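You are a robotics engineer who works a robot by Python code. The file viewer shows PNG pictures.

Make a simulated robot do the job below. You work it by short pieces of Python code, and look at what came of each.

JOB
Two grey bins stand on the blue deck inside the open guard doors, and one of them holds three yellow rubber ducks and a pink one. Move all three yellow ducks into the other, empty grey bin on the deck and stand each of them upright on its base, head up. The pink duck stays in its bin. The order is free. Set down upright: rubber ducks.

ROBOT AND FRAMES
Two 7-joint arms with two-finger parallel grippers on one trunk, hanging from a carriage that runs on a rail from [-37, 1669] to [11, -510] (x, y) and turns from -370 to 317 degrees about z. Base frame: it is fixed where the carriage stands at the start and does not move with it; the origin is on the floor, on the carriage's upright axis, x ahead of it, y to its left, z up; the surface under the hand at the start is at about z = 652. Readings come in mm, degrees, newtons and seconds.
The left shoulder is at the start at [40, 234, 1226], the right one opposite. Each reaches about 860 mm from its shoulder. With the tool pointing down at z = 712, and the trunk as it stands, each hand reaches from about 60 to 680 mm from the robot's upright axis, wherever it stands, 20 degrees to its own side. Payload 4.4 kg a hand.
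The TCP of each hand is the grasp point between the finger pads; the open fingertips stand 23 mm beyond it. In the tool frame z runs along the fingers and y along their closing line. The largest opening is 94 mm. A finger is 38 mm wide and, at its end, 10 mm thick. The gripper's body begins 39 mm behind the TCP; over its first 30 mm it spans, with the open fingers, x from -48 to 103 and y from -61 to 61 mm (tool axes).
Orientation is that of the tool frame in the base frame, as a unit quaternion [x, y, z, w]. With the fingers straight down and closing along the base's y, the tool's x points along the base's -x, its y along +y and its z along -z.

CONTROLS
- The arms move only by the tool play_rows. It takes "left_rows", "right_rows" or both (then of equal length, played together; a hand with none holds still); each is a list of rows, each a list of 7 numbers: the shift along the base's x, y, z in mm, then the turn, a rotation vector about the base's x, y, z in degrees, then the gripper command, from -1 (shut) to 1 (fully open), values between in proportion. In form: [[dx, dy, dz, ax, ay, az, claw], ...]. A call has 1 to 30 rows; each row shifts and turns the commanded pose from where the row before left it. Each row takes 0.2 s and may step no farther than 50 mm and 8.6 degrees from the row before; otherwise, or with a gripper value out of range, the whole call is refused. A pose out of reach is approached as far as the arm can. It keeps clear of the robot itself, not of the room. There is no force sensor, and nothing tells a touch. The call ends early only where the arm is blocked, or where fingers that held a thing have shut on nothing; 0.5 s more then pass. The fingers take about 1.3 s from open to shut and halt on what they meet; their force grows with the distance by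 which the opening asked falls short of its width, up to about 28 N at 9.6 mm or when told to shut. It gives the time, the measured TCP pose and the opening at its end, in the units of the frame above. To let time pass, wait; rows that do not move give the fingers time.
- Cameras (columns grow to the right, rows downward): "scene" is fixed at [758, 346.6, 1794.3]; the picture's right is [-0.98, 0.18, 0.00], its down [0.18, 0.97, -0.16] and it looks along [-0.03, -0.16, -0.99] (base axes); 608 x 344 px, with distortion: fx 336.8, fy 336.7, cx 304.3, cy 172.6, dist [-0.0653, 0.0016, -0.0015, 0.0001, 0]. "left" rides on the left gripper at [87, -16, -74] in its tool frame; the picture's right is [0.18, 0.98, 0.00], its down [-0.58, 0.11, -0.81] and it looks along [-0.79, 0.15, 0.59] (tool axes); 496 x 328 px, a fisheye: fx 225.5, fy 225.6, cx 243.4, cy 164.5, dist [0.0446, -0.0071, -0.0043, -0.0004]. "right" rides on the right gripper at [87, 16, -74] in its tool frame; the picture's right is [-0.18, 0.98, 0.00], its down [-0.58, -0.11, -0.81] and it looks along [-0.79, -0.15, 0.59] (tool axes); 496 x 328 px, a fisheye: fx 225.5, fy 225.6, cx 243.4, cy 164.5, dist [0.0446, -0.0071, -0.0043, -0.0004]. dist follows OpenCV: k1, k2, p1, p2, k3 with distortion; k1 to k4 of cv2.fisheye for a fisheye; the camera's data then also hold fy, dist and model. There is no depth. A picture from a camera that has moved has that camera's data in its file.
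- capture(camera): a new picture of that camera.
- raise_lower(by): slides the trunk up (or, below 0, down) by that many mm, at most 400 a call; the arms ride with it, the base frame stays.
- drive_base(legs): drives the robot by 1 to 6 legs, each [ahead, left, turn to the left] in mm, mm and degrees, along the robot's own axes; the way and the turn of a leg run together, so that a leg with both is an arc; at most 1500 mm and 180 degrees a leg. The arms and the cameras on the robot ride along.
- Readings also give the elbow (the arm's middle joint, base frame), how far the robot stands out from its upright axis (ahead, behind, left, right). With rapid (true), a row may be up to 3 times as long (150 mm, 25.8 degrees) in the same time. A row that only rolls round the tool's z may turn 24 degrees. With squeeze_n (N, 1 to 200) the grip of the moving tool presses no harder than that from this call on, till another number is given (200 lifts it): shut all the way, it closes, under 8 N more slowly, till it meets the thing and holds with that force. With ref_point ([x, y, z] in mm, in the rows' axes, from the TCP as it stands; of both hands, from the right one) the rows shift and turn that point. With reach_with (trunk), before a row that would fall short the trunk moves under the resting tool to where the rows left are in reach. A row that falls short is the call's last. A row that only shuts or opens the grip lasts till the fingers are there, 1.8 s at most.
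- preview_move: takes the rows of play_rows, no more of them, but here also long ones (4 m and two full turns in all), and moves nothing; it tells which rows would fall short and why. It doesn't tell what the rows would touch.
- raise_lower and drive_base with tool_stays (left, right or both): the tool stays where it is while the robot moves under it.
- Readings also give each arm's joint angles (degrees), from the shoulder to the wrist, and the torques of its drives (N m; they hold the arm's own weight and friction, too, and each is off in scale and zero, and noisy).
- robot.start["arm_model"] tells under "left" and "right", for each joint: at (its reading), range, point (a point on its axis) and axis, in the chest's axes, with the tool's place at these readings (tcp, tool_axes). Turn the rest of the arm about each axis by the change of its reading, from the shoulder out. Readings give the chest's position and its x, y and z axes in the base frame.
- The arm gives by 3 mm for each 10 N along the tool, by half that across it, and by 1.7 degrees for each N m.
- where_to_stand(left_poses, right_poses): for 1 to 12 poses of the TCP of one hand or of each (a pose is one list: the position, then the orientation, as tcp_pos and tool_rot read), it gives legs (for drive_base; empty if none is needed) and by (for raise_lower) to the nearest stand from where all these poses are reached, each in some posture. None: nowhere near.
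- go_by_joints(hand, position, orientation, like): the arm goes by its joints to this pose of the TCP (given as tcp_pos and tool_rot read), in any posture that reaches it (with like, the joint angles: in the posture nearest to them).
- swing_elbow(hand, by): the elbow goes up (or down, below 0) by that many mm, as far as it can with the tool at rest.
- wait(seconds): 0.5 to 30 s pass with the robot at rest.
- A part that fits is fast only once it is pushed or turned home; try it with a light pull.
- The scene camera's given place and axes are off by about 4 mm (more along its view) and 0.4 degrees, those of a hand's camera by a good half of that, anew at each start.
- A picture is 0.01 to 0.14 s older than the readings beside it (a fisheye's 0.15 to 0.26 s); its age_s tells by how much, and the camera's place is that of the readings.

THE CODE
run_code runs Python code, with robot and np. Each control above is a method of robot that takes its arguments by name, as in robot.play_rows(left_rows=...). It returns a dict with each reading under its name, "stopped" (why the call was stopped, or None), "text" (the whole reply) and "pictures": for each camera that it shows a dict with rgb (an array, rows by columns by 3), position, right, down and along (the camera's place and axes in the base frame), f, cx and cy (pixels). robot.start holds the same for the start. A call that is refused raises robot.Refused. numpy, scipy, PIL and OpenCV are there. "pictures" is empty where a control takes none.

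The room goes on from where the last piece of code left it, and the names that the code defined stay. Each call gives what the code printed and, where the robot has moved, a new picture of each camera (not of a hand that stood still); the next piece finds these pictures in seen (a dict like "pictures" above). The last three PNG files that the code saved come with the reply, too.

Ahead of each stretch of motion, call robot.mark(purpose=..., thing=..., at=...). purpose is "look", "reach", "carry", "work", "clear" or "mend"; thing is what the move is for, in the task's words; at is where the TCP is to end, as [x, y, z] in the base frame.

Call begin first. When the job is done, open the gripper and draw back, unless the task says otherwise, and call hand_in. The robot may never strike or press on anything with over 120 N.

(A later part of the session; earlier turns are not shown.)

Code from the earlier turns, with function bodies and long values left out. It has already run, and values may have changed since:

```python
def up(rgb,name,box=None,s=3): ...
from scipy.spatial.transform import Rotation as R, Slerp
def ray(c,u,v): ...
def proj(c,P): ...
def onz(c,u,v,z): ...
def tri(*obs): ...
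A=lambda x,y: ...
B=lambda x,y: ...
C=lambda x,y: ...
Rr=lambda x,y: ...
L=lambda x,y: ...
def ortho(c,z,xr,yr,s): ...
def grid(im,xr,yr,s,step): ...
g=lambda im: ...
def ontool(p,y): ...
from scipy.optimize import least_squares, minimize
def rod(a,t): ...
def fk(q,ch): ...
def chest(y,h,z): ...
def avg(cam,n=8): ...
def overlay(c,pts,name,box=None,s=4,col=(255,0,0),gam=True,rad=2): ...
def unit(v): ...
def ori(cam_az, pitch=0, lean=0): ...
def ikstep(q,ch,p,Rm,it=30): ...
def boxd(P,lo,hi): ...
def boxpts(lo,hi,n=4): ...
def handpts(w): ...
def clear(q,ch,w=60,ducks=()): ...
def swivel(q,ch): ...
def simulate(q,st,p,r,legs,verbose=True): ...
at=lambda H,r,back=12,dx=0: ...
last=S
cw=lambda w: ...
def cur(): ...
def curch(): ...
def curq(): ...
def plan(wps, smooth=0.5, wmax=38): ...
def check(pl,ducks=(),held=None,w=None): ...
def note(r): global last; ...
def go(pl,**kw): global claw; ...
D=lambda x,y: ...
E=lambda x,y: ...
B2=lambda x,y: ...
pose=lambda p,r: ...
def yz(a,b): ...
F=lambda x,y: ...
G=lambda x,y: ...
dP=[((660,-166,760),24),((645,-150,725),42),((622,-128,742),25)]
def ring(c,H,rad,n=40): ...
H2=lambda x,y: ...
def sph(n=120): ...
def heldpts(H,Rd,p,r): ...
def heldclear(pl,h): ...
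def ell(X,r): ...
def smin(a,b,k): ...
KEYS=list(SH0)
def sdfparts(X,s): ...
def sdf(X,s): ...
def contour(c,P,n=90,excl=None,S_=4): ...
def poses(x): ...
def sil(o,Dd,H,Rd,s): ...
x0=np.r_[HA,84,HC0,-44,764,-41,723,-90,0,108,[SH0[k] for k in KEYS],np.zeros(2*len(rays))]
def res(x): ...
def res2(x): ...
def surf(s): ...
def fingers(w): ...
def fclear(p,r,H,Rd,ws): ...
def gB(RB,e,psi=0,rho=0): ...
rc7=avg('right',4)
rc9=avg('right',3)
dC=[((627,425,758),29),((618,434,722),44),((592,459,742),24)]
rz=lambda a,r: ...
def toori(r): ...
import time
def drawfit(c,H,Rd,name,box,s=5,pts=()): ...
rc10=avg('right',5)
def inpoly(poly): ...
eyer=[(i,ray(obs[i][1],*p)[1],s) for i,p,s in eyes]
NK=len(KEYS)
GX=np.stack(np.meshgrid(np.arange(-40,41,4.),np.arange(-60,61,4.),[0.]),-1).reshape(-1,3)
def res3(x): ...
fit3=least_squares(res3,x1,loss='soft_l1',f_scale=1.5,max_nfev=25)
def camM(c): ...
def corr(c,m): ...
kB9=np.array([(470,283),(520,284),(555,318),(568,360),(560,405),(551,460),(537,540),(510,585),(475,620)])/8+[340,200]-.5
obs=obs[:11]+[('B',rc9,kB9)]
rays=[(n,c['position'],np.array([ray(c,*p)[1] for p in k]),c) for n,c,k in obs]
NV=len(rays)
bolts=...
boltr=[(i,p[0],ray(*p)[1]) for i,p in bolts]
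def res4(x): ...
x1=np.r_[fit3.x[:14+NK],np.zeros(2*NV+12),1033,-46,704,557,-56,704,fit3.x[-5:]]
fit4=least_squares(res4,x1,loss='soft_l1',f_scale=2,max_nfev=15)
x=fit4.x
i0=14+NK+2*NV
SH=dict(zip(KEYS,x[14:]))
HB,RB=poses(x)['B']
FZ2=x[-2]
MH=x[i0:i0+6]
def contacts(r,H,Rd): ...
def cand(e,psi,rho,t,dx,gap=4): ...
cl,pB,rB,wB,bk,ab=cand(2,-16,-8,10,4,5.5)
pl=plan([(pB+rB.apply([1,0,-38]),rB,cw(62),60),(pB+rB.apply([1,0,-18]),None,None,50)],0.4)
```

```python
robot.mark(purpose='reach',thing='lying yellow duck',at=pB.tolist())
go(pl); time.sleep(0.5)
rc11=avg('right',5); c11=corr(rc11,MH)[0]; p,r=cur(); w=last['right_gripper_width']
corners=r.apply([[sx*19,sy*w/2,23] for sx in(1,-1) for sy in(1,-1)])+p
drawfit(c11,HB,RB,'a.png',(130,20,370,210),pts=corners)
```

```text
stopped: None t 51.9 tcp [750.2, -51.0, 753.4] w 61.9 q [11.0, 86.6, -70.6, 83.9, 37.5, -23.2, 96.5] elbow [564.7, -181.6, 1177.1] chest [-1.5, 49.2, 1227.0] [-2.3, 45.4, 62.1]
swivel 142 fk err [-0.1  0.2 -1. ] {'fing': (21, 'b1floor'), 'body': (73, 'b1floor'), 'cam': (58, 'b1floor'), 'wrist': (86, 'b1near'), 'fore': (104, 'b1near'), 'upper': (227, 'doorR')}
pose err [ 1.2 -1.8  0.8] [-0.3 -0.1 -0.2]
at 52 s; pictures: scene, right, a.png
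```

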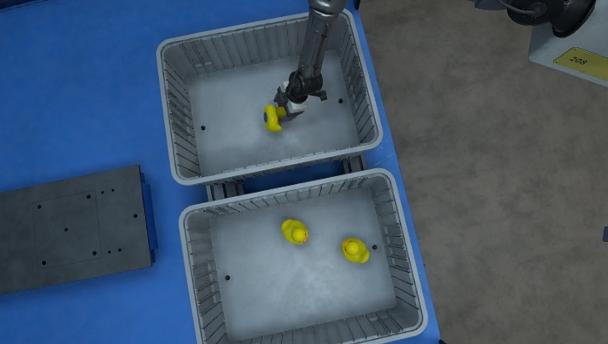

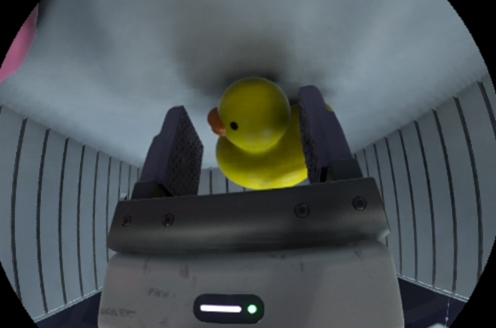

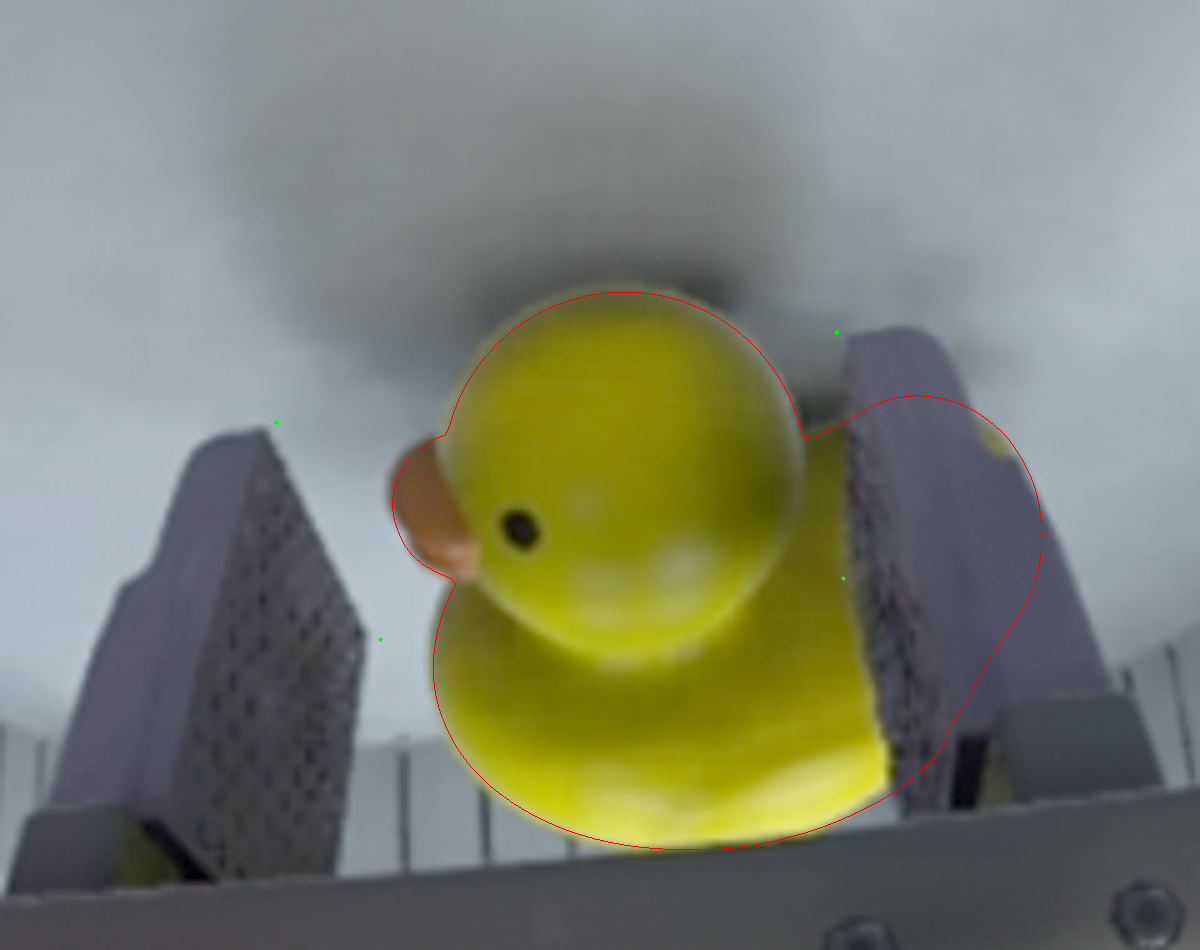

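```python
pB2=pB+[0.5,0,-0.9]
pl=plan([(pB2,rB,None,35)],0.3); check(pl,dP); go(pl); time.sleep(0.4)
rc12=avg('right',3); drawfit(corr(rc12,MH)[0],HB,RB,'a.png',(130,20,370,210))
print(fclear(*cur(),HB,RB,(51,62)),cur()[1].inv().apply(HB-cur()[0]))
assert np.linalg.norm(cur()[0]-pB2)<2.6
r=robot.play_rows(right_rows=[[0,0,0,0,0,0,-1]],squeeze_n=18); claw=-1; note(r)
gBp,gBr=cur(); rc13=avg('right',3); drawfit(corr(rc13,MH)[0],HB,RB,'b.png',(130,20,370,210))
```

```text
5 rows; q [ 12.  84. -71.  79.  40. -22.  93.] ikerr 0.1 {'fing': (5, 'b1floor', 5), 'body': (57, 'b1floor', 5), 'cam': (31, 'duck2', 1), 'wrist': (70, 'duck1', 5), 'fore': (102, 'b1near', 4), 'upper': (213, 'b1near', 5)}
every row is in reach
stopped: None t 53.2 tcp [756.0, -47.7, 733.8] w 61.9 q [11.2, 83.5, -70.6, 79.6, 38.0, -21.6, 94.5] elbow [562.1, -173.8, 1161.2] chest [-1.5, 49.2, 1227.0] [-2.3, 45.4, 62.1]
swivel 141 fk err [-0.5 -0.8  0. ] {'fing': (3, 'b1floor'), 'body': (55, 'b1floor'), 'cam': (40, 'b1floor'), 'wrist': (82, 'b1floor'), 'fore': (99, 'b1near'), 'upper': (212, 'b1near')}
pose err [-2.   0.3 -2. ] [ 0.  -0.1  0.3]
(np.float64(3.8907737335076966), np.float64(703.7514779252188)) [-6.5  2.1 11. ]
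Traceback (most recent call last):
  File "code33", line 6, in <module>
    assert np.linalg.norm(cur()[0]-pB2)<2.6
           ^^^^^^^^^^^^^^^^^^^^^^^^^^^^^^^^
AssertionError
at 53 s; pictures: scene, right, a.png
```

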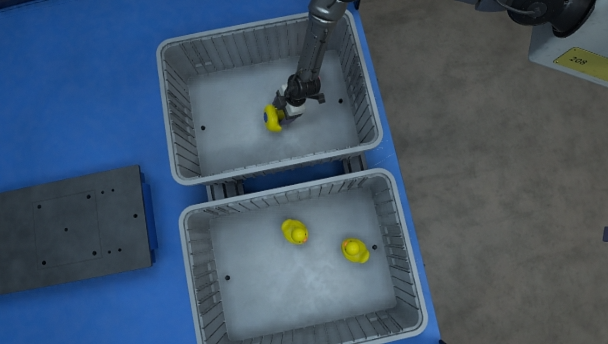

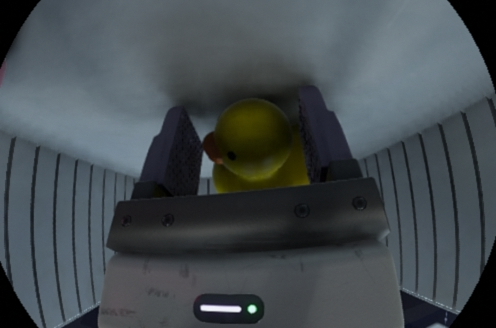

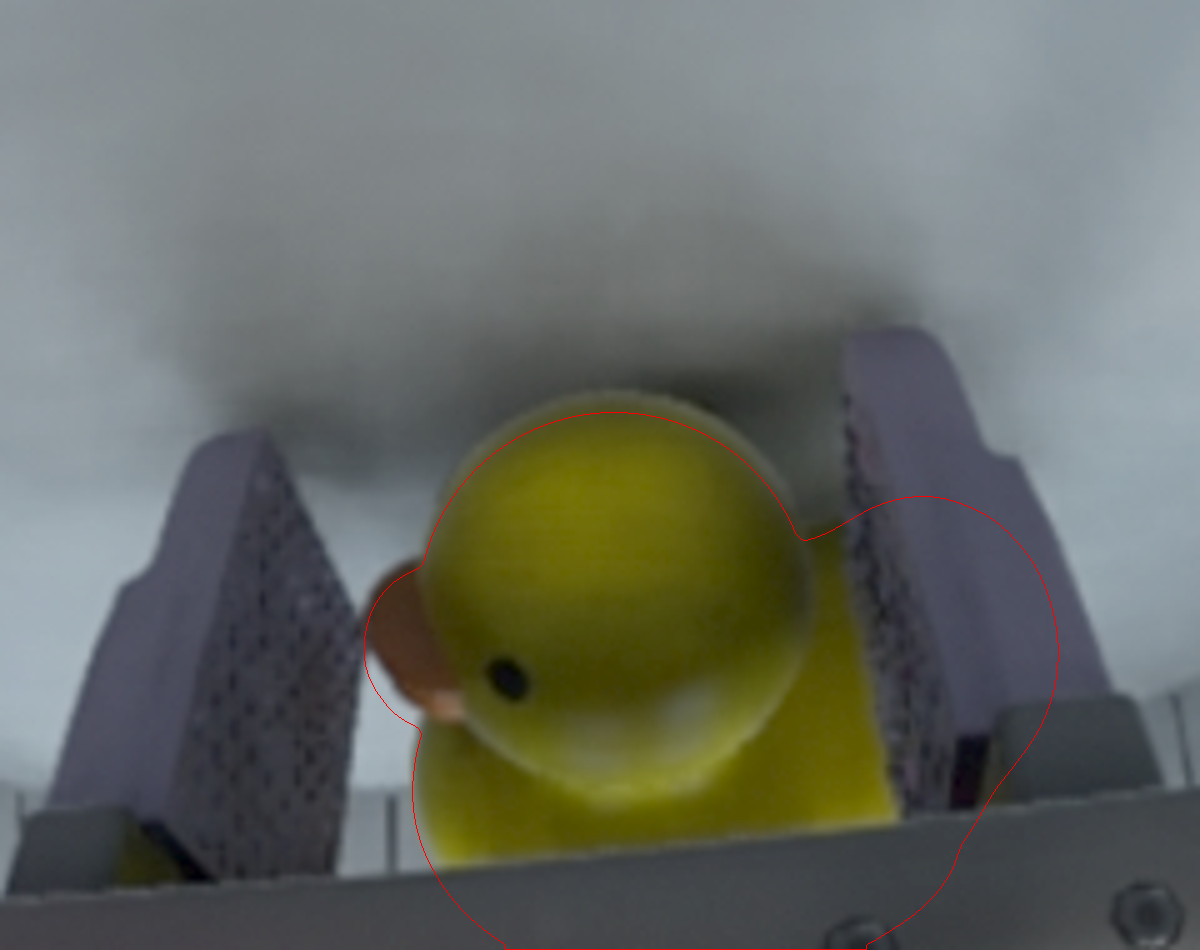

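```python
rc12=avg('right',3); drawfit(corr(rc12,MH)[0],HB,RB,'a.png',(130,20,370,210),4)
r=robot.play_rows(right_rows=[[0,0,0,0,0,0,-1]],squeeze_n=18); claw=-1; note(r)
gBp,gBr=cur(); rc13=avg('right',3); drawfit(corr(rc13,MH)[0],HB,RB,'b.png',(130,20,370,210),4)
```

```text
stopped: None t 54.4 tcp [756.1, -47.6, 734.0] w 49.2 q [11.2, 83.5, -70.6, 79.6, 38.0, -21.6, 94.5] elbow [562.1, -173.8, 1161.2] chest [-1.5, 49.2, 1227.0] [-2.3, 45.4, 62.1]
swivel 141 fk err [-0.6 -0.9 -0.2] {'fing': (3, 'b1floor'), 'body': (55, 'b1floor'), 'cam': (40, 'b1floor'), 'wrist': (82, 'b1floor'), 'fore': (99, 'b1near'), 'upper': (212, 'b1near')}
at 54 s; pictures: scene, right, a.png, b.png
```

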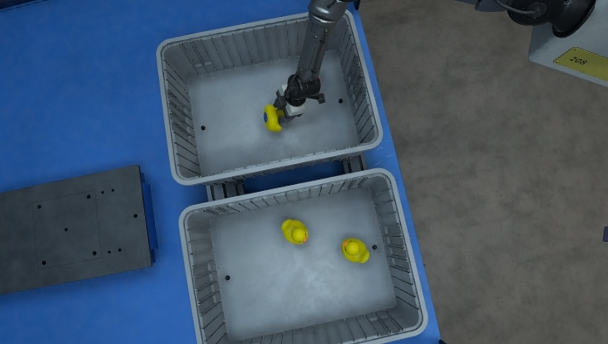

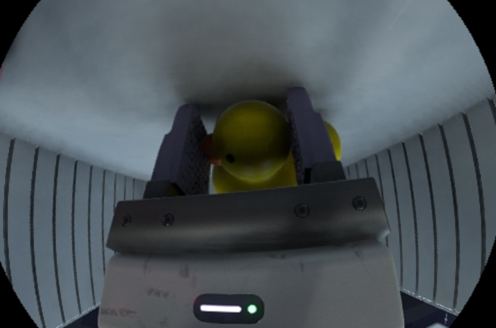

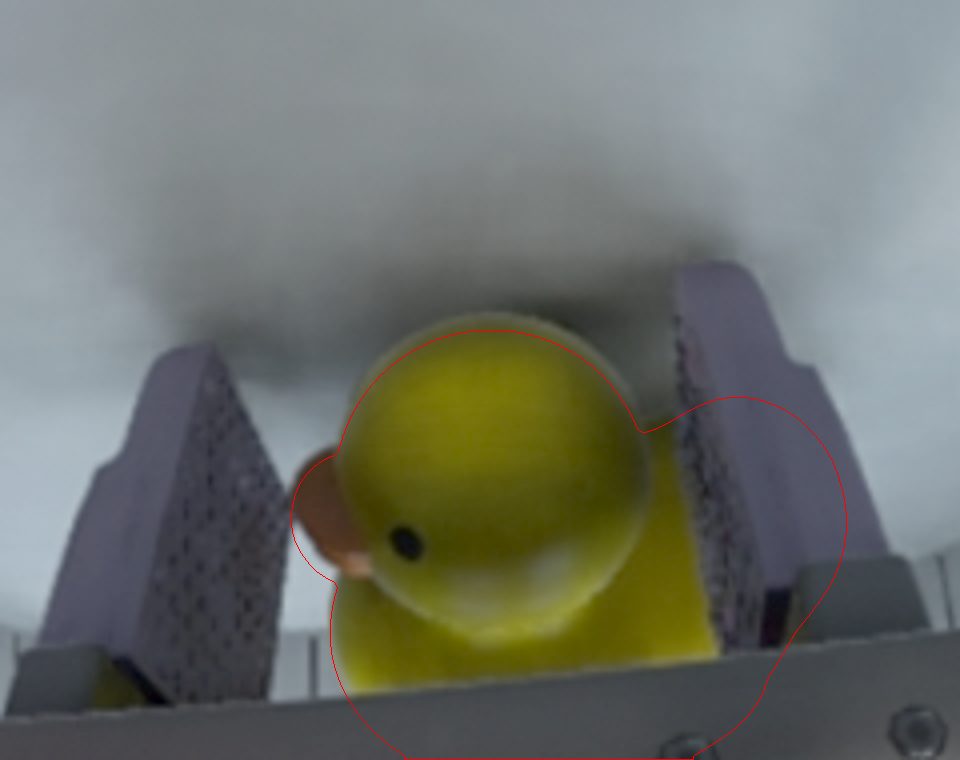

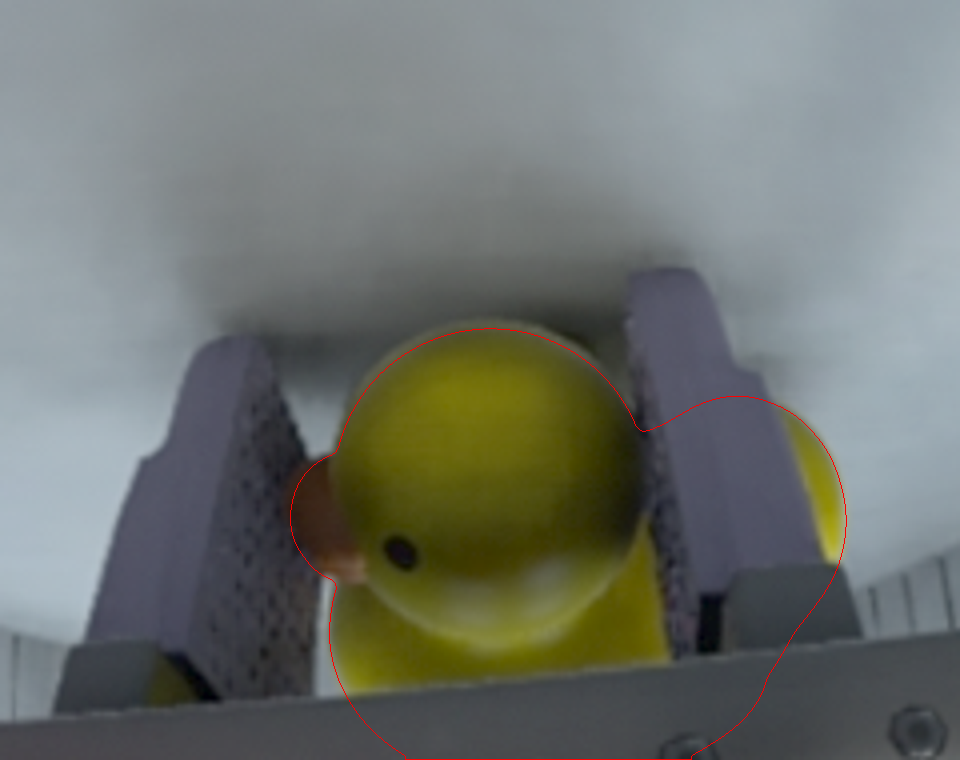

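```python
hB=heldpts(HB,RB,gBp,gBr); HBt=gBr.inv().apply(HB-gBp); RBt=gBr.inv()*RB
robot.mark(purpose='carry',thing='lying yellow duck',at=[870,520,768])
pl=plan([(gBp+[0,3,30],None,None,70),(gBp+[4,10,80],None,None,130)],0.4); check(pl,dP,hB,50); go(pl); time.sleep(0.3)
def relrot(RBt,az,el):
    r=RBt.inv(); z=r.apply([0,0,1]); r=rz(az-np.degrees(np.arctan2(z[1],z[0])),r); e0=-np.degrees(np.arcsin(z[2]))
    return R.from_rotvec(np.radians(el-e0)*np.array([-np.sin(np.radians(az)),np.cos(np.radians(az)),0]))*r,e0
rR,e0=relrot(RBt,6,8); print(e0,rR.as_matrix().T.round(2).tolist())
rc14=avg('right',3); p,r=cur(); drawfit(corr(rc14,MH)[0],p+r.apply(HBt),r*RBt,'a.png',(130,20,370,210),4)
rM=relrot(RBt,0,25)[0]
pl=plan([((775,-10,900),ori(240,8),None,150),((805,50,990),ori(300,-25),None,150),((860,140,1015),rM,None,150)],0.6,wmax=40); check(pl,dP,hB,50); print(heldclear(pl,hB))
q=curq()
for x_ in pl[1]:
    q,e=ikstep(q,curch(),x_[:3],R.from_quat(x_[3:7]).as_matrix()); print(q.round(),end=' ')
print()
q=simulate(q,(49,62.2,1227),(860,140,1015),rM,[('drive',(419,62.2,1227),(852,510,1015),None),('down',None,(870,520,860),rR),('put',None,(870,520,765),None)])
```

```text
7 rows; q [ 14.  94. -69.  91.  47. -26.  89.] ikerr 0.1 {'fing': (3, 'b1floor', 0), 'body': (55, 'b1floor', 0), 'cam': (31, 'duck2', 0), 'wrist': (68, 'duck1', 0), 'fore': (100, 'b1near', 0), 'upper': (211, 'b1near', 0), 'held': (97, 'duck1', 0)}
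every row is in reach
stopped: None t 56.1 tcp [759.8, -38.2, 815.7] w 49.2 q [12.9, 94.0, -68.2, 91.0, 46.6, -25.7, 88.9] elbow [563.3, -189.9, 1227.2] chest [-1.5, 49.2, 1227.0] [-2.3, 45.4, 62.1]
swivel 139 fk err [-1.   0.5 -0.7] {'fing': (84, 'b1floor'), 'body': (129, 'b1left'), 'cam': (86, 'b1near'), 'wrist': (105, 'b1near'), 'fore': (137, 'b1near'), 'upper': (220, 'doorR')}
pose err [-0.3 -0.6  1.7] [-0.   0.2 -0. ]
2.2161758604040944 [[0.12, 0.16, 0.98], [0.12, -0.98, 0.14], [0.98, 0.1, -0.14]]
28 rows; q [ 31.  81. -47.  91.  13. -66. -92.] ikerr 0.1 {'fing': (79, 'b1left', 21), 'body': (91, 'b1left', 27), 'cam': (80, 'duck2', 0), 'wrist': (106, 'b1near', 0), 'fore': (138, 'b1near', 0), 'upper': (216, 'doorR', 7), 'held': (48, 'b1left', 24)}
every row is in reach
[117, 116, 112, 104, 97, 90, 84, 80, 75, 71, 68, 65, 63, 63, 62, 64, 64, 64, 62, 58, 55, 53, 51, 49, 48, 49, 49, 50, 51]
[ 13.  94. -68.  91.  47. -26.  88.] [ 13.  94. -68.  91.  49. -25.  85.] [ 12.  95. -67.  91.  55. -24.  76.] [ 11.  96. -65.  90.  66. -23.  61.] [ 11.  97. -62.  89.  80. -24.  40.] [ 11.  98. -61.  88.  91. -27.  22.] [ 13.  98. -60.  87. 100. -31.   7.] [ 15.  98. -59.  86. 105. -37.  -6.] [ 16.  98. -57.  84. 106. -43. -14.] [ 17.  97. -54.  83. 103. -50. -19.] [ 18.  96. -51.  83.  98. -56. -23.] [ 19.  94. -47.  82.  93. -63. -27.] [ 20.  92. -44.  82.  88. -70. -32.] [ 22.  90. -42.  82.  83. -76. -37.] [ 24.  88. -40.  82.  77. -82. -43.] [ 26.  86. -38.  82.  72. -87. -49.] [ 28.  84. -38.  82.  67. -91. -55.] [ 30.  83. -38.  83.  61. -93. -61.] [ 31.  82. -38.  84.  55. -94. -65.] [ 32.  81. -39.  86.  50. -92. -69.] [ 32.  81. -40.  87.  44. -90. -73.] [ 32.  81. -41.  89.  39. -88. -76.] [ 33.  81. -42.  90.  34. -85. -79.] [ 32.  81. -44.  91.  29. -81. -83.] [ 32.  81.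 -45.  91.  25. -78. -86.] [ 32.  81. -46.  92.  20. -73. -89.] [ 32.  81. -46.  91.  16. -69. -91.] [ 32.  81. -47.  91.  14. -67. -92.] [ 31.  81. -47.  91.  13. -66. -92.] 
drive q [ 31.  81. -47.  91.  13. -66. -92.] err 0.1 sw 97 elb [ 569.  226. 1171.] {}
down q [ 25.  63. -53.  66. -28. -55. -65.] err 0.0 sw 99 elb [ 547.  282. 1060.] {}
put q [ 28.  48. -56.  40. -42. -47. -50.] err 0.1 sw 96 elb [515. 348. 998.] {'fing': (36, 'b2floor'), 'body': (20, 'b2floor'), 'wrist': (25, 'b2floor'), 'fore': (17, 'b2near')}
at 56 s; pictures: scene, right, a.png
```

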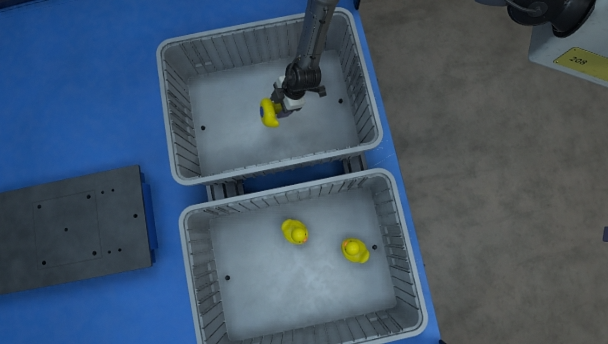

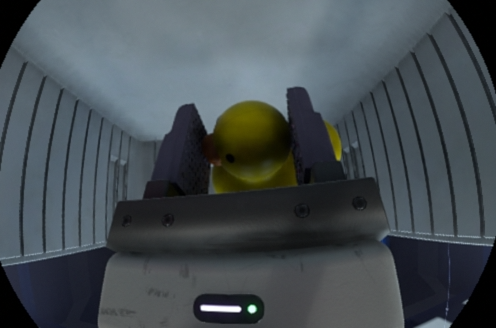

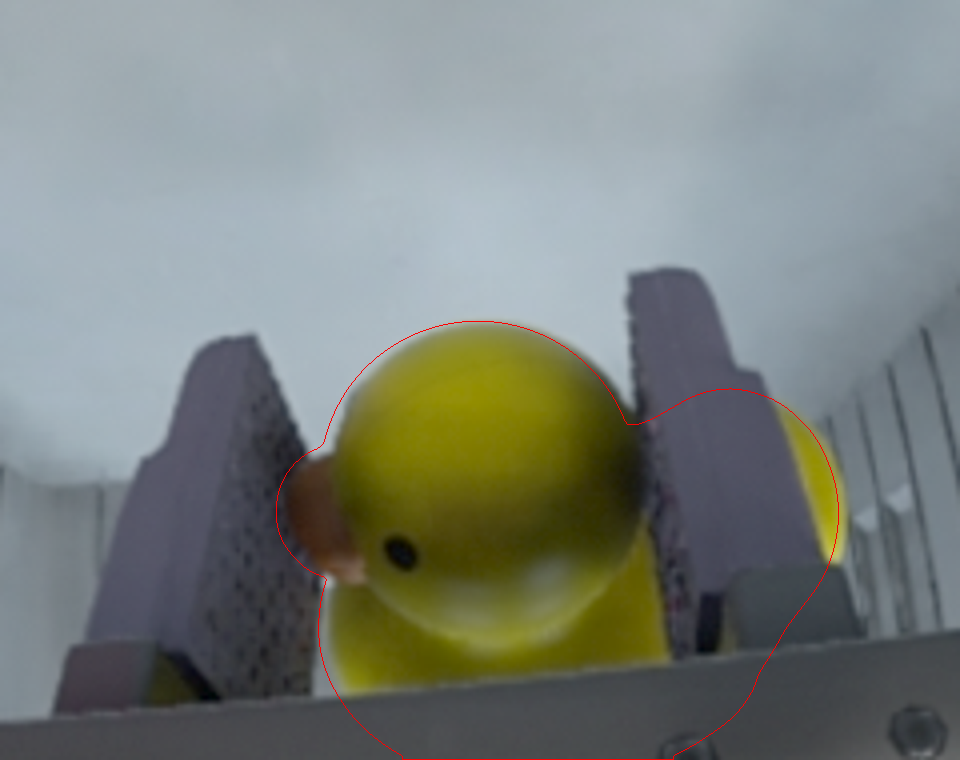

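```python
lc2=robot.capture(camera='left')['pictures']['left']; print('post',onz(lc2,233,156,0),'shelf',onz(lc2,305,170,0),onz(lc2,436,141,0))
for cy,yt,az,X in ((480,80,6,880),(520,40,6,890),(520,50,12,890),(560,10,10,900),(560,10,10,880)):
    rR=relrot(RBt,az,8)[0]; rM=relrot(RBt,az-6,25)[0]
    pl=plan([((780,-25,900),ori(240,8),None,150),((815,yt*0.4,975),ori(300,-25),None,150),((880,yt,1012),rM,None,150)],0.6,wmax=40)
    q=curq()
    for x_ in pl[1]: q,e=ikstep(q,curch(),x_[:3],R.from_quat(x_[3:7]).as_matrix())
    print(cy,yt,az,X,len(pl[0]))
    q=simulate(q,(cy,62.2,1227),(870,yt+cy-49,1012),rM,[('down',None,(X,520,860),rR),('put',None,(X,520,765),None)])
```

```text
post [ 427.3 1720.     0. ] shelf [ -97.9 2083.8    0. ] [-1352.1  2021.2     0. ]
480 80 6 880 28
down q [ 18.  68. -52.  67. -29. -53. -58.] err 0.0 sw 107 elb [ 547.  309. 1080.] {}
put q [ 22.  53. -55.  42. -44. -46. -45.] err 0.0 sw 103 elb [ 518.  370. 1008.] {'fing': (36, 'b2floor'), 'body': (20, 'b2floor'), 'wrist': (27, 'b2floor'), 'fore': (25, 'b2near')}
520 40 6 890 28
down q [ 15.  71. -52.  66. -31. -51. -52.] err 0.0 sw 113 elb [ 547.  333. 1093.] {}
put q [ 20.  55. -55.  39. -47. -43. -38.] err 0.0 sw 108 elb [ 519.  396. 1012.] {'fing': (36, 'b2floor'), 'body': (20, 'b2floor'), 'wrist': (29, 'b2floor'), 'fore': (30, 'b2near')}
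520 50 12 890 29
down q [ 14.  73. -54.  65. -37. -46. -45.] err 0.0 sw 117 elb [ 548.  328. 1100.] {}
put q [ 19.  56. -56.  39. -56. -41. -30.] err 0.0 sw 112 elb [ 520.  389. 1016.] {'fing': (36, 'b2floor'), 'body': (20, 'b2floor'), 'wrist': (31, 'b2floor'), 'fore': (33, 'b2near')}
560 10 10 900 28
down q [ 13.  75. -57.  63. -37. -46. -39.] err 0.0 sw 123 elb [ 548.  361. 1111.] {}
put q [ 19.  57. -60.  34. -56. -40. -24.] err 0.0 sw 118 elb [ 520.  425. 1018.] {'fing': (36, 'b2floor'), 'body': (20, 'b2floor'), 'wrist': (32, 'b2floor'), 'fore': (35, 'b2near')}
560 10 10 880 28
down q [ 12.  77. -59.  69. -35. -51. -40.] err 0.0 sw 126 elb [ 549.  353. 1123.] {}
put q [ 16.  61. -61.  44. -49. -45. -29.] err 0.1 sw 122 elb [ 523.  403. 1031.] {'fing': (36, 'b2floor'), 'body': (20, 'b2floor'), 'wrist': (32, 'b2floor'), 'fore': (43, 'b2near')}
at 56 s; pictures: none, as the robot has not moved
```

```python
rR=relrot(RBt,8,8)[0]; rM=relrot(RBt,2,25)[0]
pl=plan([((780,-25,900),ori(240,8),None,150),((820,0,975),ori(300,-25),None,150),((890,22,1012),rM,None,150)],0.6,wmax=40); check(pl,dP,hB,50)
assert 'every row is in reach' in robot.preview_move(right_rows=pl[0])['text']
go(pl); p,r=cur(); print('lowest duck',(r.apply(hB)+p)[:,2].min())
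```

```text
28 rows; q [ 15.  98. -50.  90.  13. -46. -74.] ikerr 0.1 {'fing': (85, 'b1floor', 0), 'body': (104, 'duck0', 0), 'cam': (80, 'duck2', 0), 'wrist': (106, 'b1near', 0), 'fore': (138, 'b1near', 0), 'upper': (215, 'doorR', 7), 'held': (90, 'b1left', 9)}
every row is in reach
stopped: None t 62.0 tcp [889.2, 21.8, 1009.8] w 49.2 q [18.4, 97.3, -52.4, 89.9, 12.3, -46.5, -74.5] elbow [560.2, -189.0, 1255.6] chest [-1.5, 49.2, 1226.5] [-2.3, 45.4, 62.1]
swivel 121 fk err [0.3 0.7 0.1] {'fing': (120, 'b1left'), 'body': (125, 'b1left'), 'cam': (230, 'b1left'), 'wrist': (154, 'b1left'), 'fore': (185, 'b1left'), 'upper': (219, 'doorR')}
pose err [-0.8 -0.2 -2.2] [0.2 0.1 0.2]
lowest duck 940.2899326088137
at 62 s; pictures: scene, right
```

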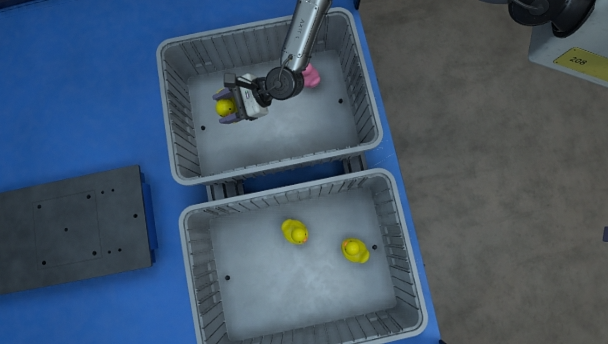

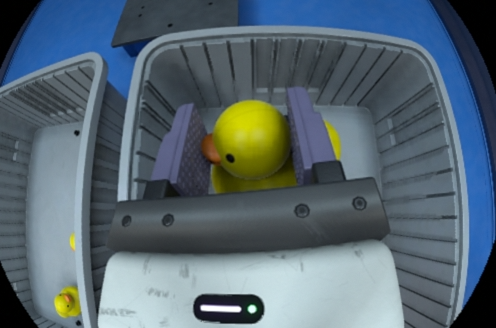

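```python
note(robot.drive_base(legs=[[436.7,243.7,0]]))
sc1=avg('scene',3)
dA2=[((777,356,758),29),((786,346,722),44),((808,320,742),24)]
DS=surf(SH); hBs=RBt.apply(DS)+HBt
low_grasp=(gBr.apply(hBs)+gBp)[:,2].min(); low_rel=rR.apply(hBs)[:,2].min()
print('lowest at grasp',low_grasp,'below tcp at release',low_rel,'head rel',rR.apply(HBt),'duck up',(rR*RBt).apply([0,0,1]).round(2).tolist())
putB=np.array([885,520,757.5-rR.apply(HBt)[2]+1]); print(putB)
pl=plan([(putB+[0,0,90],rR,None,170),(putB+[0,0,22],None,None,100)],0.6); check(pl,dC+dA2,hB,50)
```

```text
stopped: None t 65.3 tcp [877.0, 512.1, 1010.7] w 49.2 q [18.4, 97.3, -52.4, 90.0, 12.4, -46.6, -74.5] elbow [550.1, 301.9, 1257.4] chest [-13.6, 546.6, 1227.6] [-12.8, 544.0, 61.9]
swivel 121 fk err [-0.4  1.3 -0.1] {'fing': (124, 'b2left'), 'body': (128, 'b2left'), 'cam': (233, 'b2left'), 'wrist': (157, 'b2left'), 'fore': (187, 'b2left'), 'upper': (287, 'doorL')}
lowest at grasp 703.5504172845368 below tcp at release -62.69441987907556 head rel [10.5 -1.5 -7.4] duck up [0.1, 0.01, 0.99]
[885.  520.  765.9]
11 rows; q [ 17.  63. -59.  49. -43. -46. -37.] ikerr 0.1 {'fing': (60, 'b2floor', 11), 'body': (43, 'b2floor', 11), 'cam': (107, 'b2left', 10), 'wrist': (45, 'duck0', 11), 'fore': (58, 'b2near', 11), 'upper': (96, 'b2near', 11), 'held': (88, 'b2left', 6)}
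every row is in reach
at 65 s; pictures: scene, right, left
```

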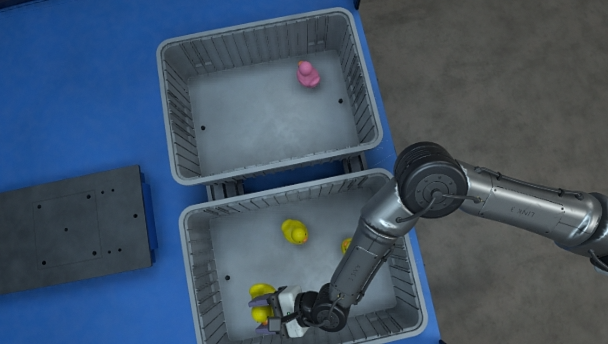

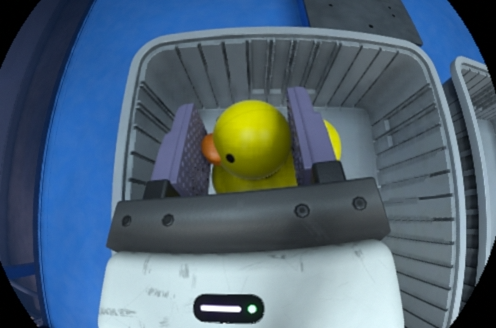

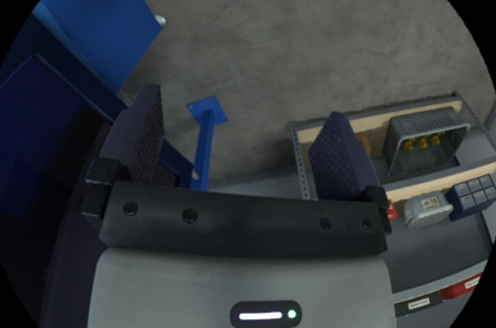

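```python
rR=relrot(RBt,8,6)[0]; putB=np.array([885,526,757.5-rR.apply(HBt)[2]+0.5])
robot.mark(purpose='carry',thing='lying yellow duck',at=putB.tolist())
pl=plan([(putB+[0,0,90],rR,None,170),(putB+[0,0,20],None,None,100)],0.6); go(pl)
pl=plan([(putB,rR,None,35)],0.3); check(pl,dC+dA2,hB,50)
time.sleep(0.3); sc2=avg('scene',3); overlay(sc2,[],'a.png',(220,160,440,344),5)
```

```text
stopped: None t 68.2 tcp [886.2, 525.7, 782.6] w 49.2 q [17.4, 60.1, -57.3, 46.4, -46.7, -46.8, -35.9] elbow [526.8, 392.3, 1031.6] chest [-13.5, 546.6, 1227.6] [-12.9, 544.3, 61.8]
swivel 115 fk err [-1.7  1.3  0.9] {'fing': (56, 'b2floor'), 'body': (37, 'b2floor'), 'cam': (100, 'b2left'), 'wrist': (43, 'b2floor'), 'fore': (47, 'b2near'), 'upper': (84, 'b2near')}
pose err [ 1.2 -0.3 -2.5] [-0.   0.1 -0.2]
5 rows; q [ 19.  56. -58.  39. -51. -45. -31.] ikerr 0.1 {'fing': (38, 'b2floor', 5), 'body': (18, 'b2floor', 5), 'cam': (101, 'b2left', 0), 'wrist': (25, 'b2floor', 5), 'fore': (29, 'b2near', 5), 'upper': (66, 'b2near', 5), 'held': (81, 'b2left', 4)}
every row is in reach
at 68 s; pictures: scene, right, a.png
```

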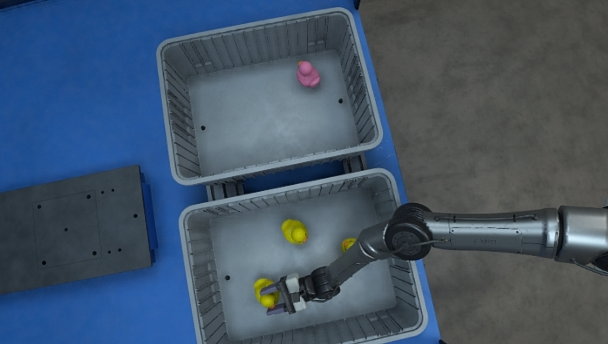

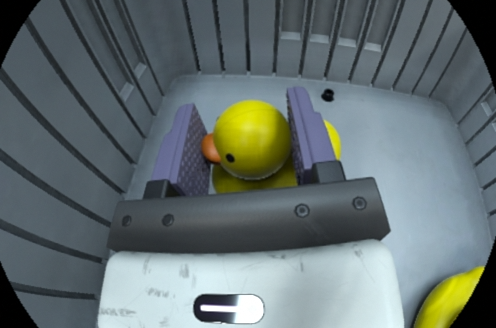

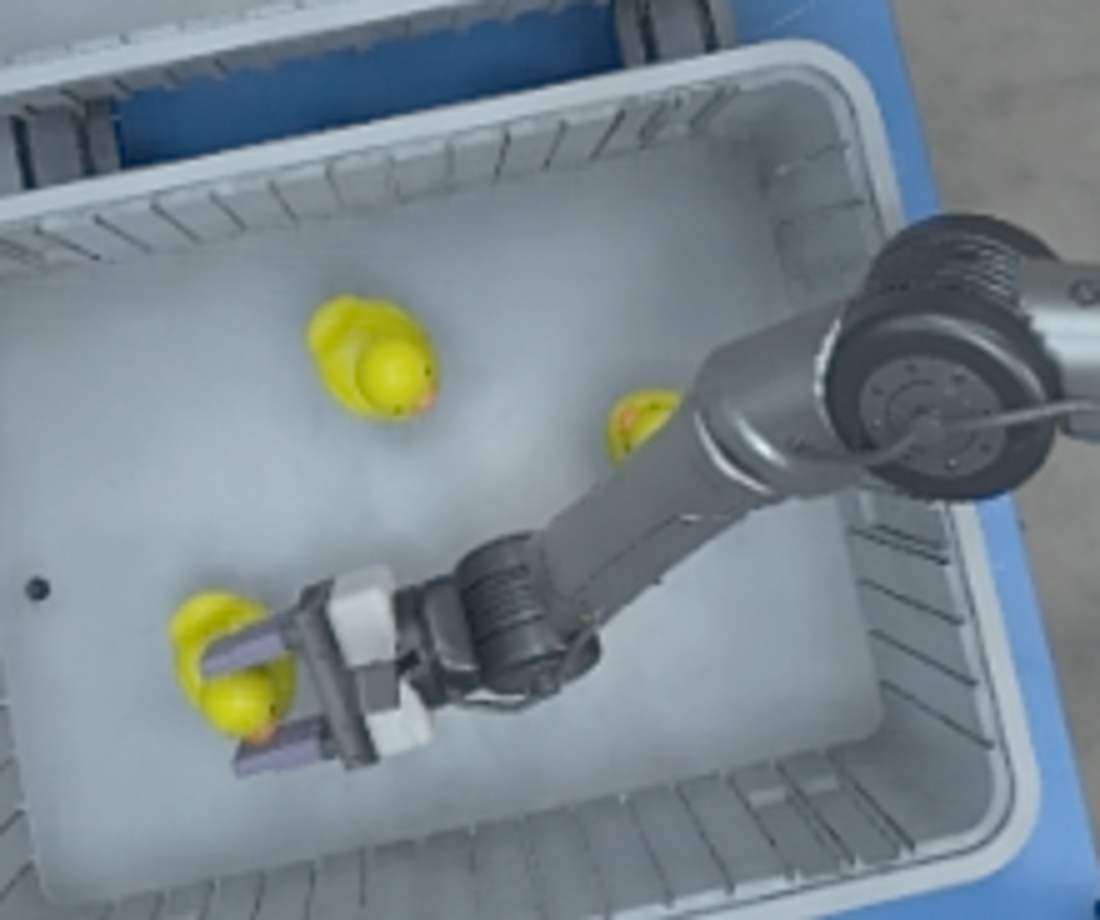

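```python
pl=plan([(putB+[0,0,-1],rR,None,35)],0.3); go(pl); time.sleep(0.3)
rc15=avg('right',2); overlay(rc15,[],'a.png',(130,20,370,210),4)
assert last['stopped'] is None
robot.mark(purpose='clear',thing='third yellow duck',at=[700,520,990])
r=robot.play_rows(right_rows=[[0,0,0,0,0,0,cw(64)]]); claw=cw(64); note(r); time.sleep(0.5)
rc16=avg('right',2); overlay(rc16,[],'b.png',(130,20,370,210),4)
```

```text
stopped: None t 69.4 tcp [885.2, 526.2, 767.0] w 49.2 q [18.7, 56.8, -58.2, 40.4, -50.8, -45.4, -31.8] elbow [519.6, 406.3, 1019.3] chest [-13.3, 546.6, 1227.6] [-12.9, 544.3, 61.9]
swivel 114 fk err [-0.9  0.9  0.3] {'fing': (40, 'b2floor'), 'body': (21, 'b2floor'), 'cam': (101, 'b2left'), 'wrist': (27, 'b2floor'), 'fore': (31, 'b2near'), 'upper': (69, 'b2near')}
pose err [0.2 0.2 2.9] [ 0.  -0.   0.4]
stopped: None t 70.2 tcp [885.0, 527.4, 765.6] w 64.3 q [18.8, 56.5, -58.3, 39.9, -51.1, -45.3, -31.6] elbow [516.3, 408.5, 1017.4] chest [-13.4, 546.6, 1227.6] [-12.9, 544.3, 61.8]
swivel 114 fk err [-1.2 -0.2  0. ] {'fing': (38, 'b2floor'), 'body': (19, 'b2floor'), 'cam': (100, 'b2left'), 'wrist': (26, 'b2floor'), 'fore': (29, 'b2near'), 'upper': (67, 'b2near')}
at 70 s; pictures: scene, right, a.png, b.png
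```

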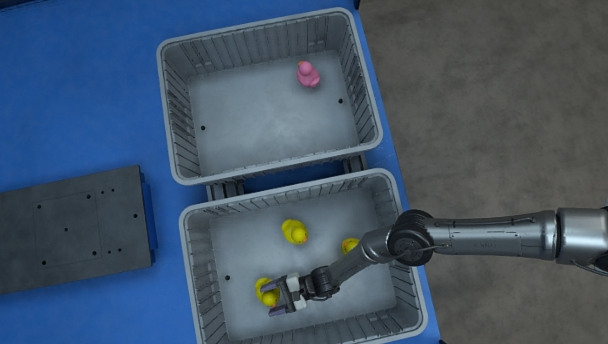

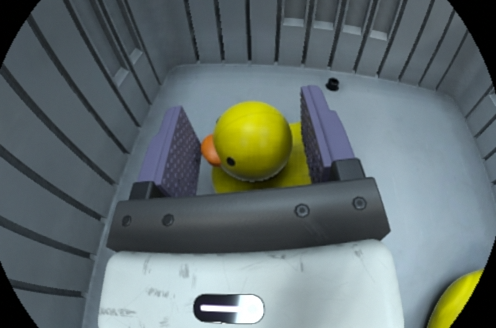

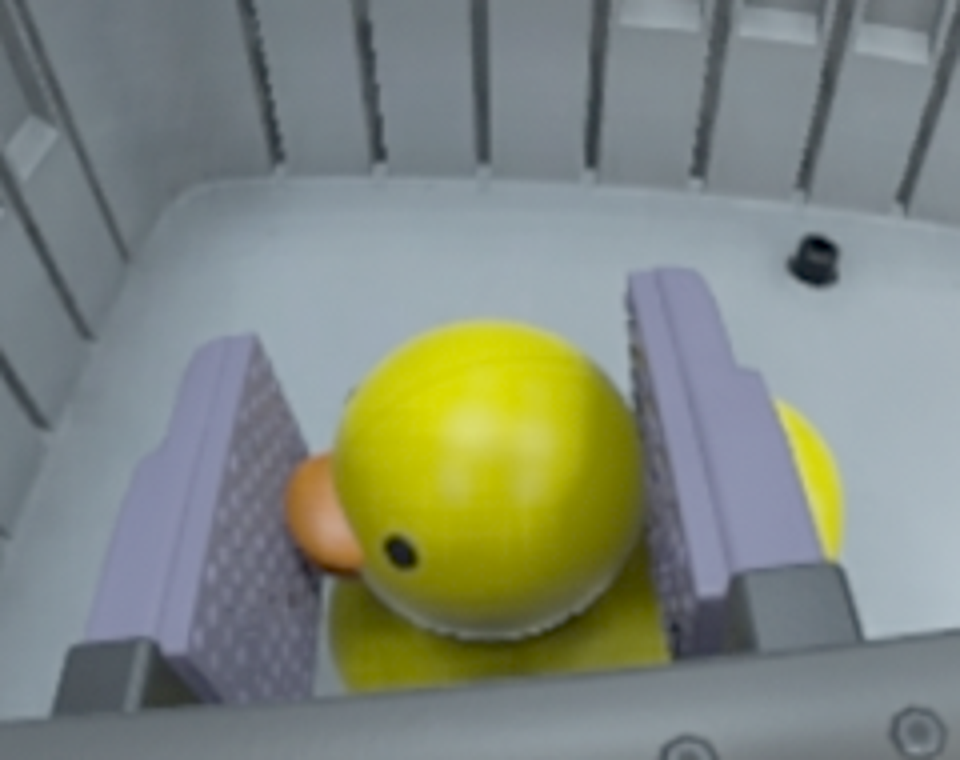

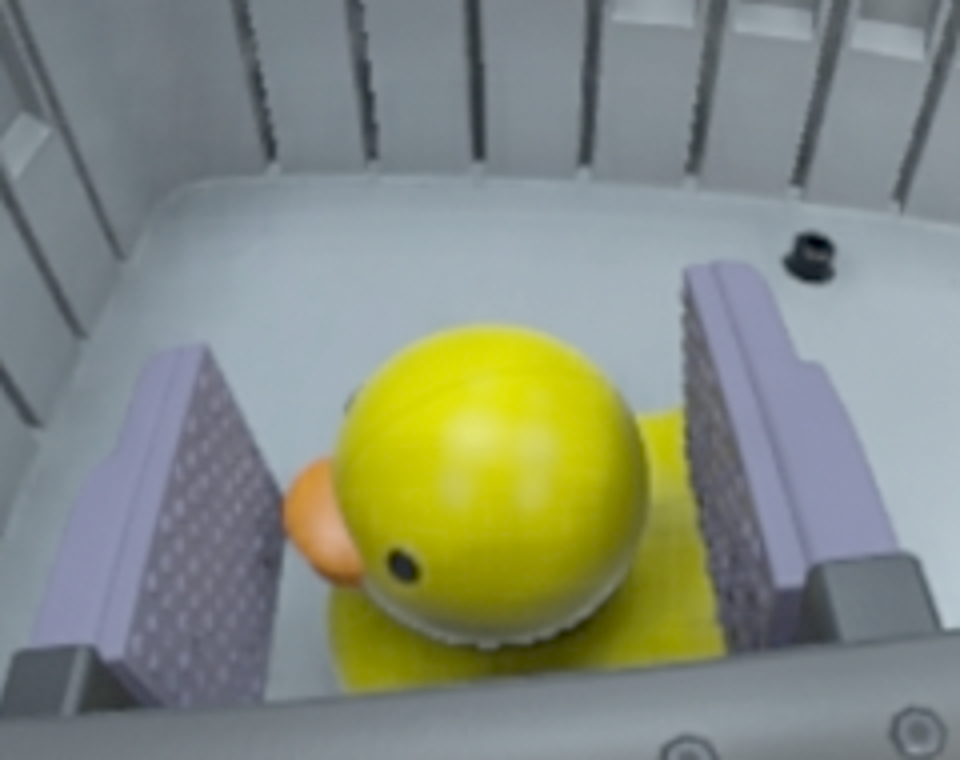

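```python
p0,r0=cur()
pl=plan([(p0+r0.apply([48,0,-20]),None,None,90),((835,526,900),ori(5,-72),1.0,200),((750,540,1005),ori(0,-55),None,200)],0.6); check(pl,dC+dA2)
Hn=p0+r0.apply(HBt); Rn=r0*RBt
fc=[round(float(min(sdf(Rn.inv().apply(R.from_quat(x_[3:7]).apply(fingers((x_[7]+1)*47))+x_[:3]-Hn),SH))),1) for x_ in pl[1]]; print(fc)
assert min(fc)>1 and 'every row is in reach' in robot.preview_move(right_rows=pl[0])['text']
robot.mark(purpose='clear',thing='third yellow duck',at=[750,540,1005])
go(pl); time.sleep(0.5)
sc3=avg('scene',6); up(sc3['rgb'],'a.png',(140,0,440,344),3.5); up(sc3['rgb'],'b.png',(235,200,385,320),8)
```

```text
12 rows; q [ 11. 106. -49. 115.  22. -61. -60.] ikerr 0.1 {'fing': (38, 'b2floor', 0), 'body': (19, 'b2floor', 0), 'cam': (98, 'b2left', 3), 'wrist': (26, 'b2floor', 0), 'fore': (29, 'b2near', 0), 'upper': (67, 'b2near', 0)}
every row is in reach
[3.3, 5.8, 5.9, 7.5, 20.4, 44.1, 74.7, 109.1, 145.9, 181.8, 211.7, 231.0, 237.2]
stopped: None t 73.0 tcp [751.1, 537.1, 1007.9] w 93.5 q [13.1, 105.6, -50.3, 115.3, 22.2, -60.9, -60.5] elbow [537.4, 296.0, 1308.3] chest [-13.5, 546.6, 1227.4] [-12.9, 544.3, 61.8]
swivel 126 fk err [-1.6  1.9  0.4] {'fing': (93, 'b2left'), 'body': (122, 'b2left'), 'cam': (226, 'b2left'), 'wrist': (152, 'b2left'), 'fore': (190, 'b2near'), 'upper': (287, 'doorL')}
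pose err [ 1.1 -2.9  2.9] [-0.3 -0.1 -0. ]
at 73 s; pictures: scene, right, a.png, b.png
```

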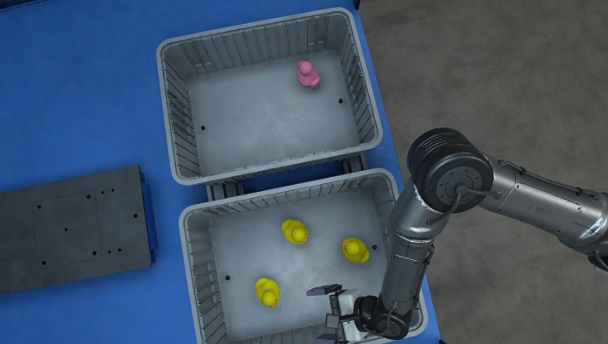

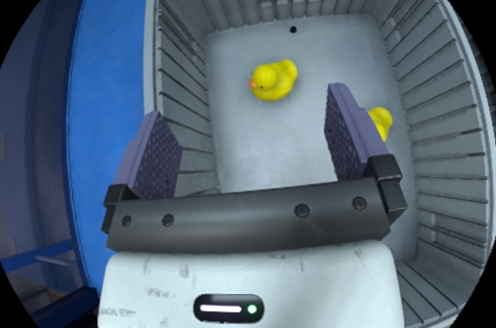

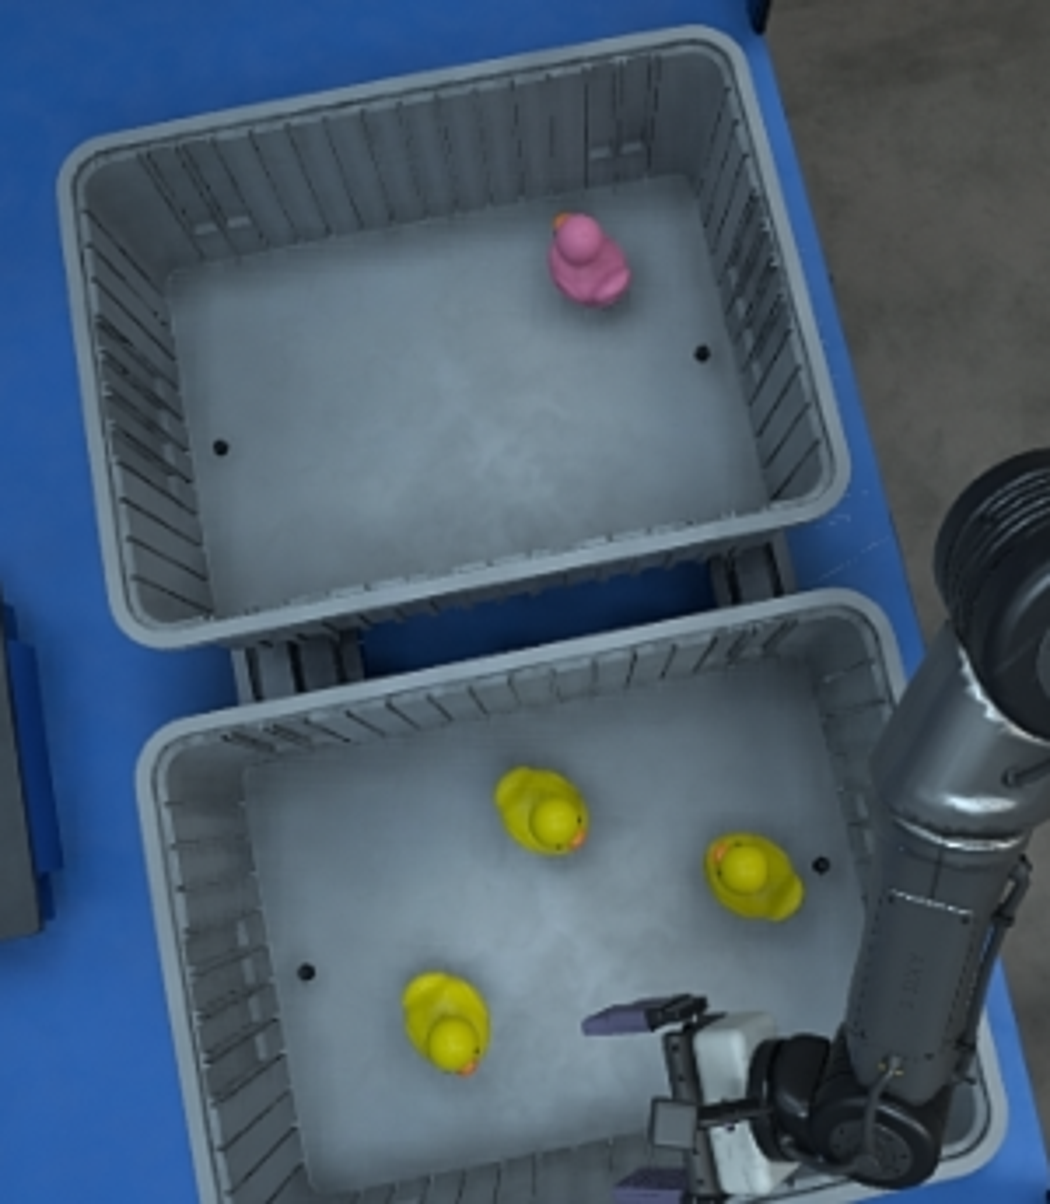

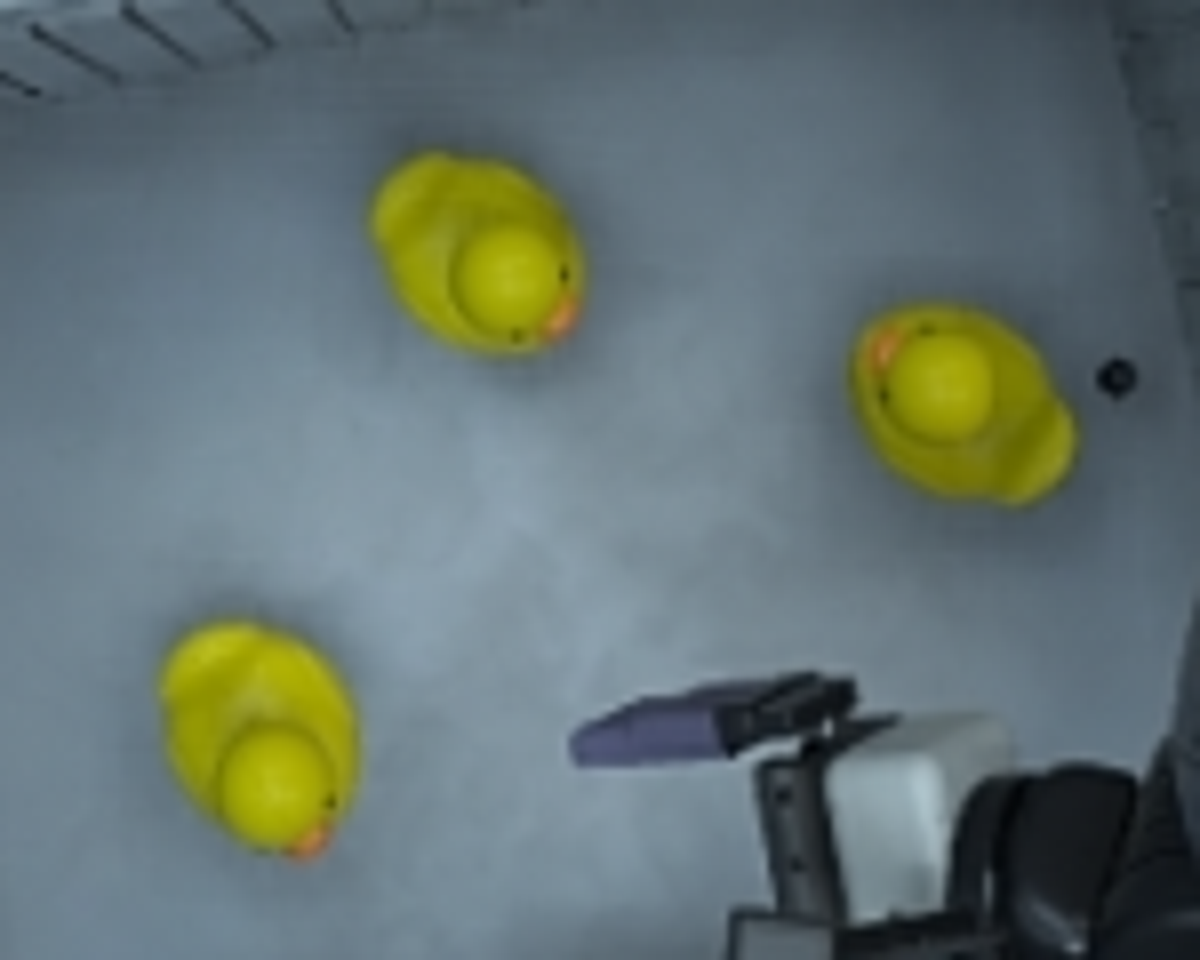

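Request:
hand_in()

```text
Handed in.
```

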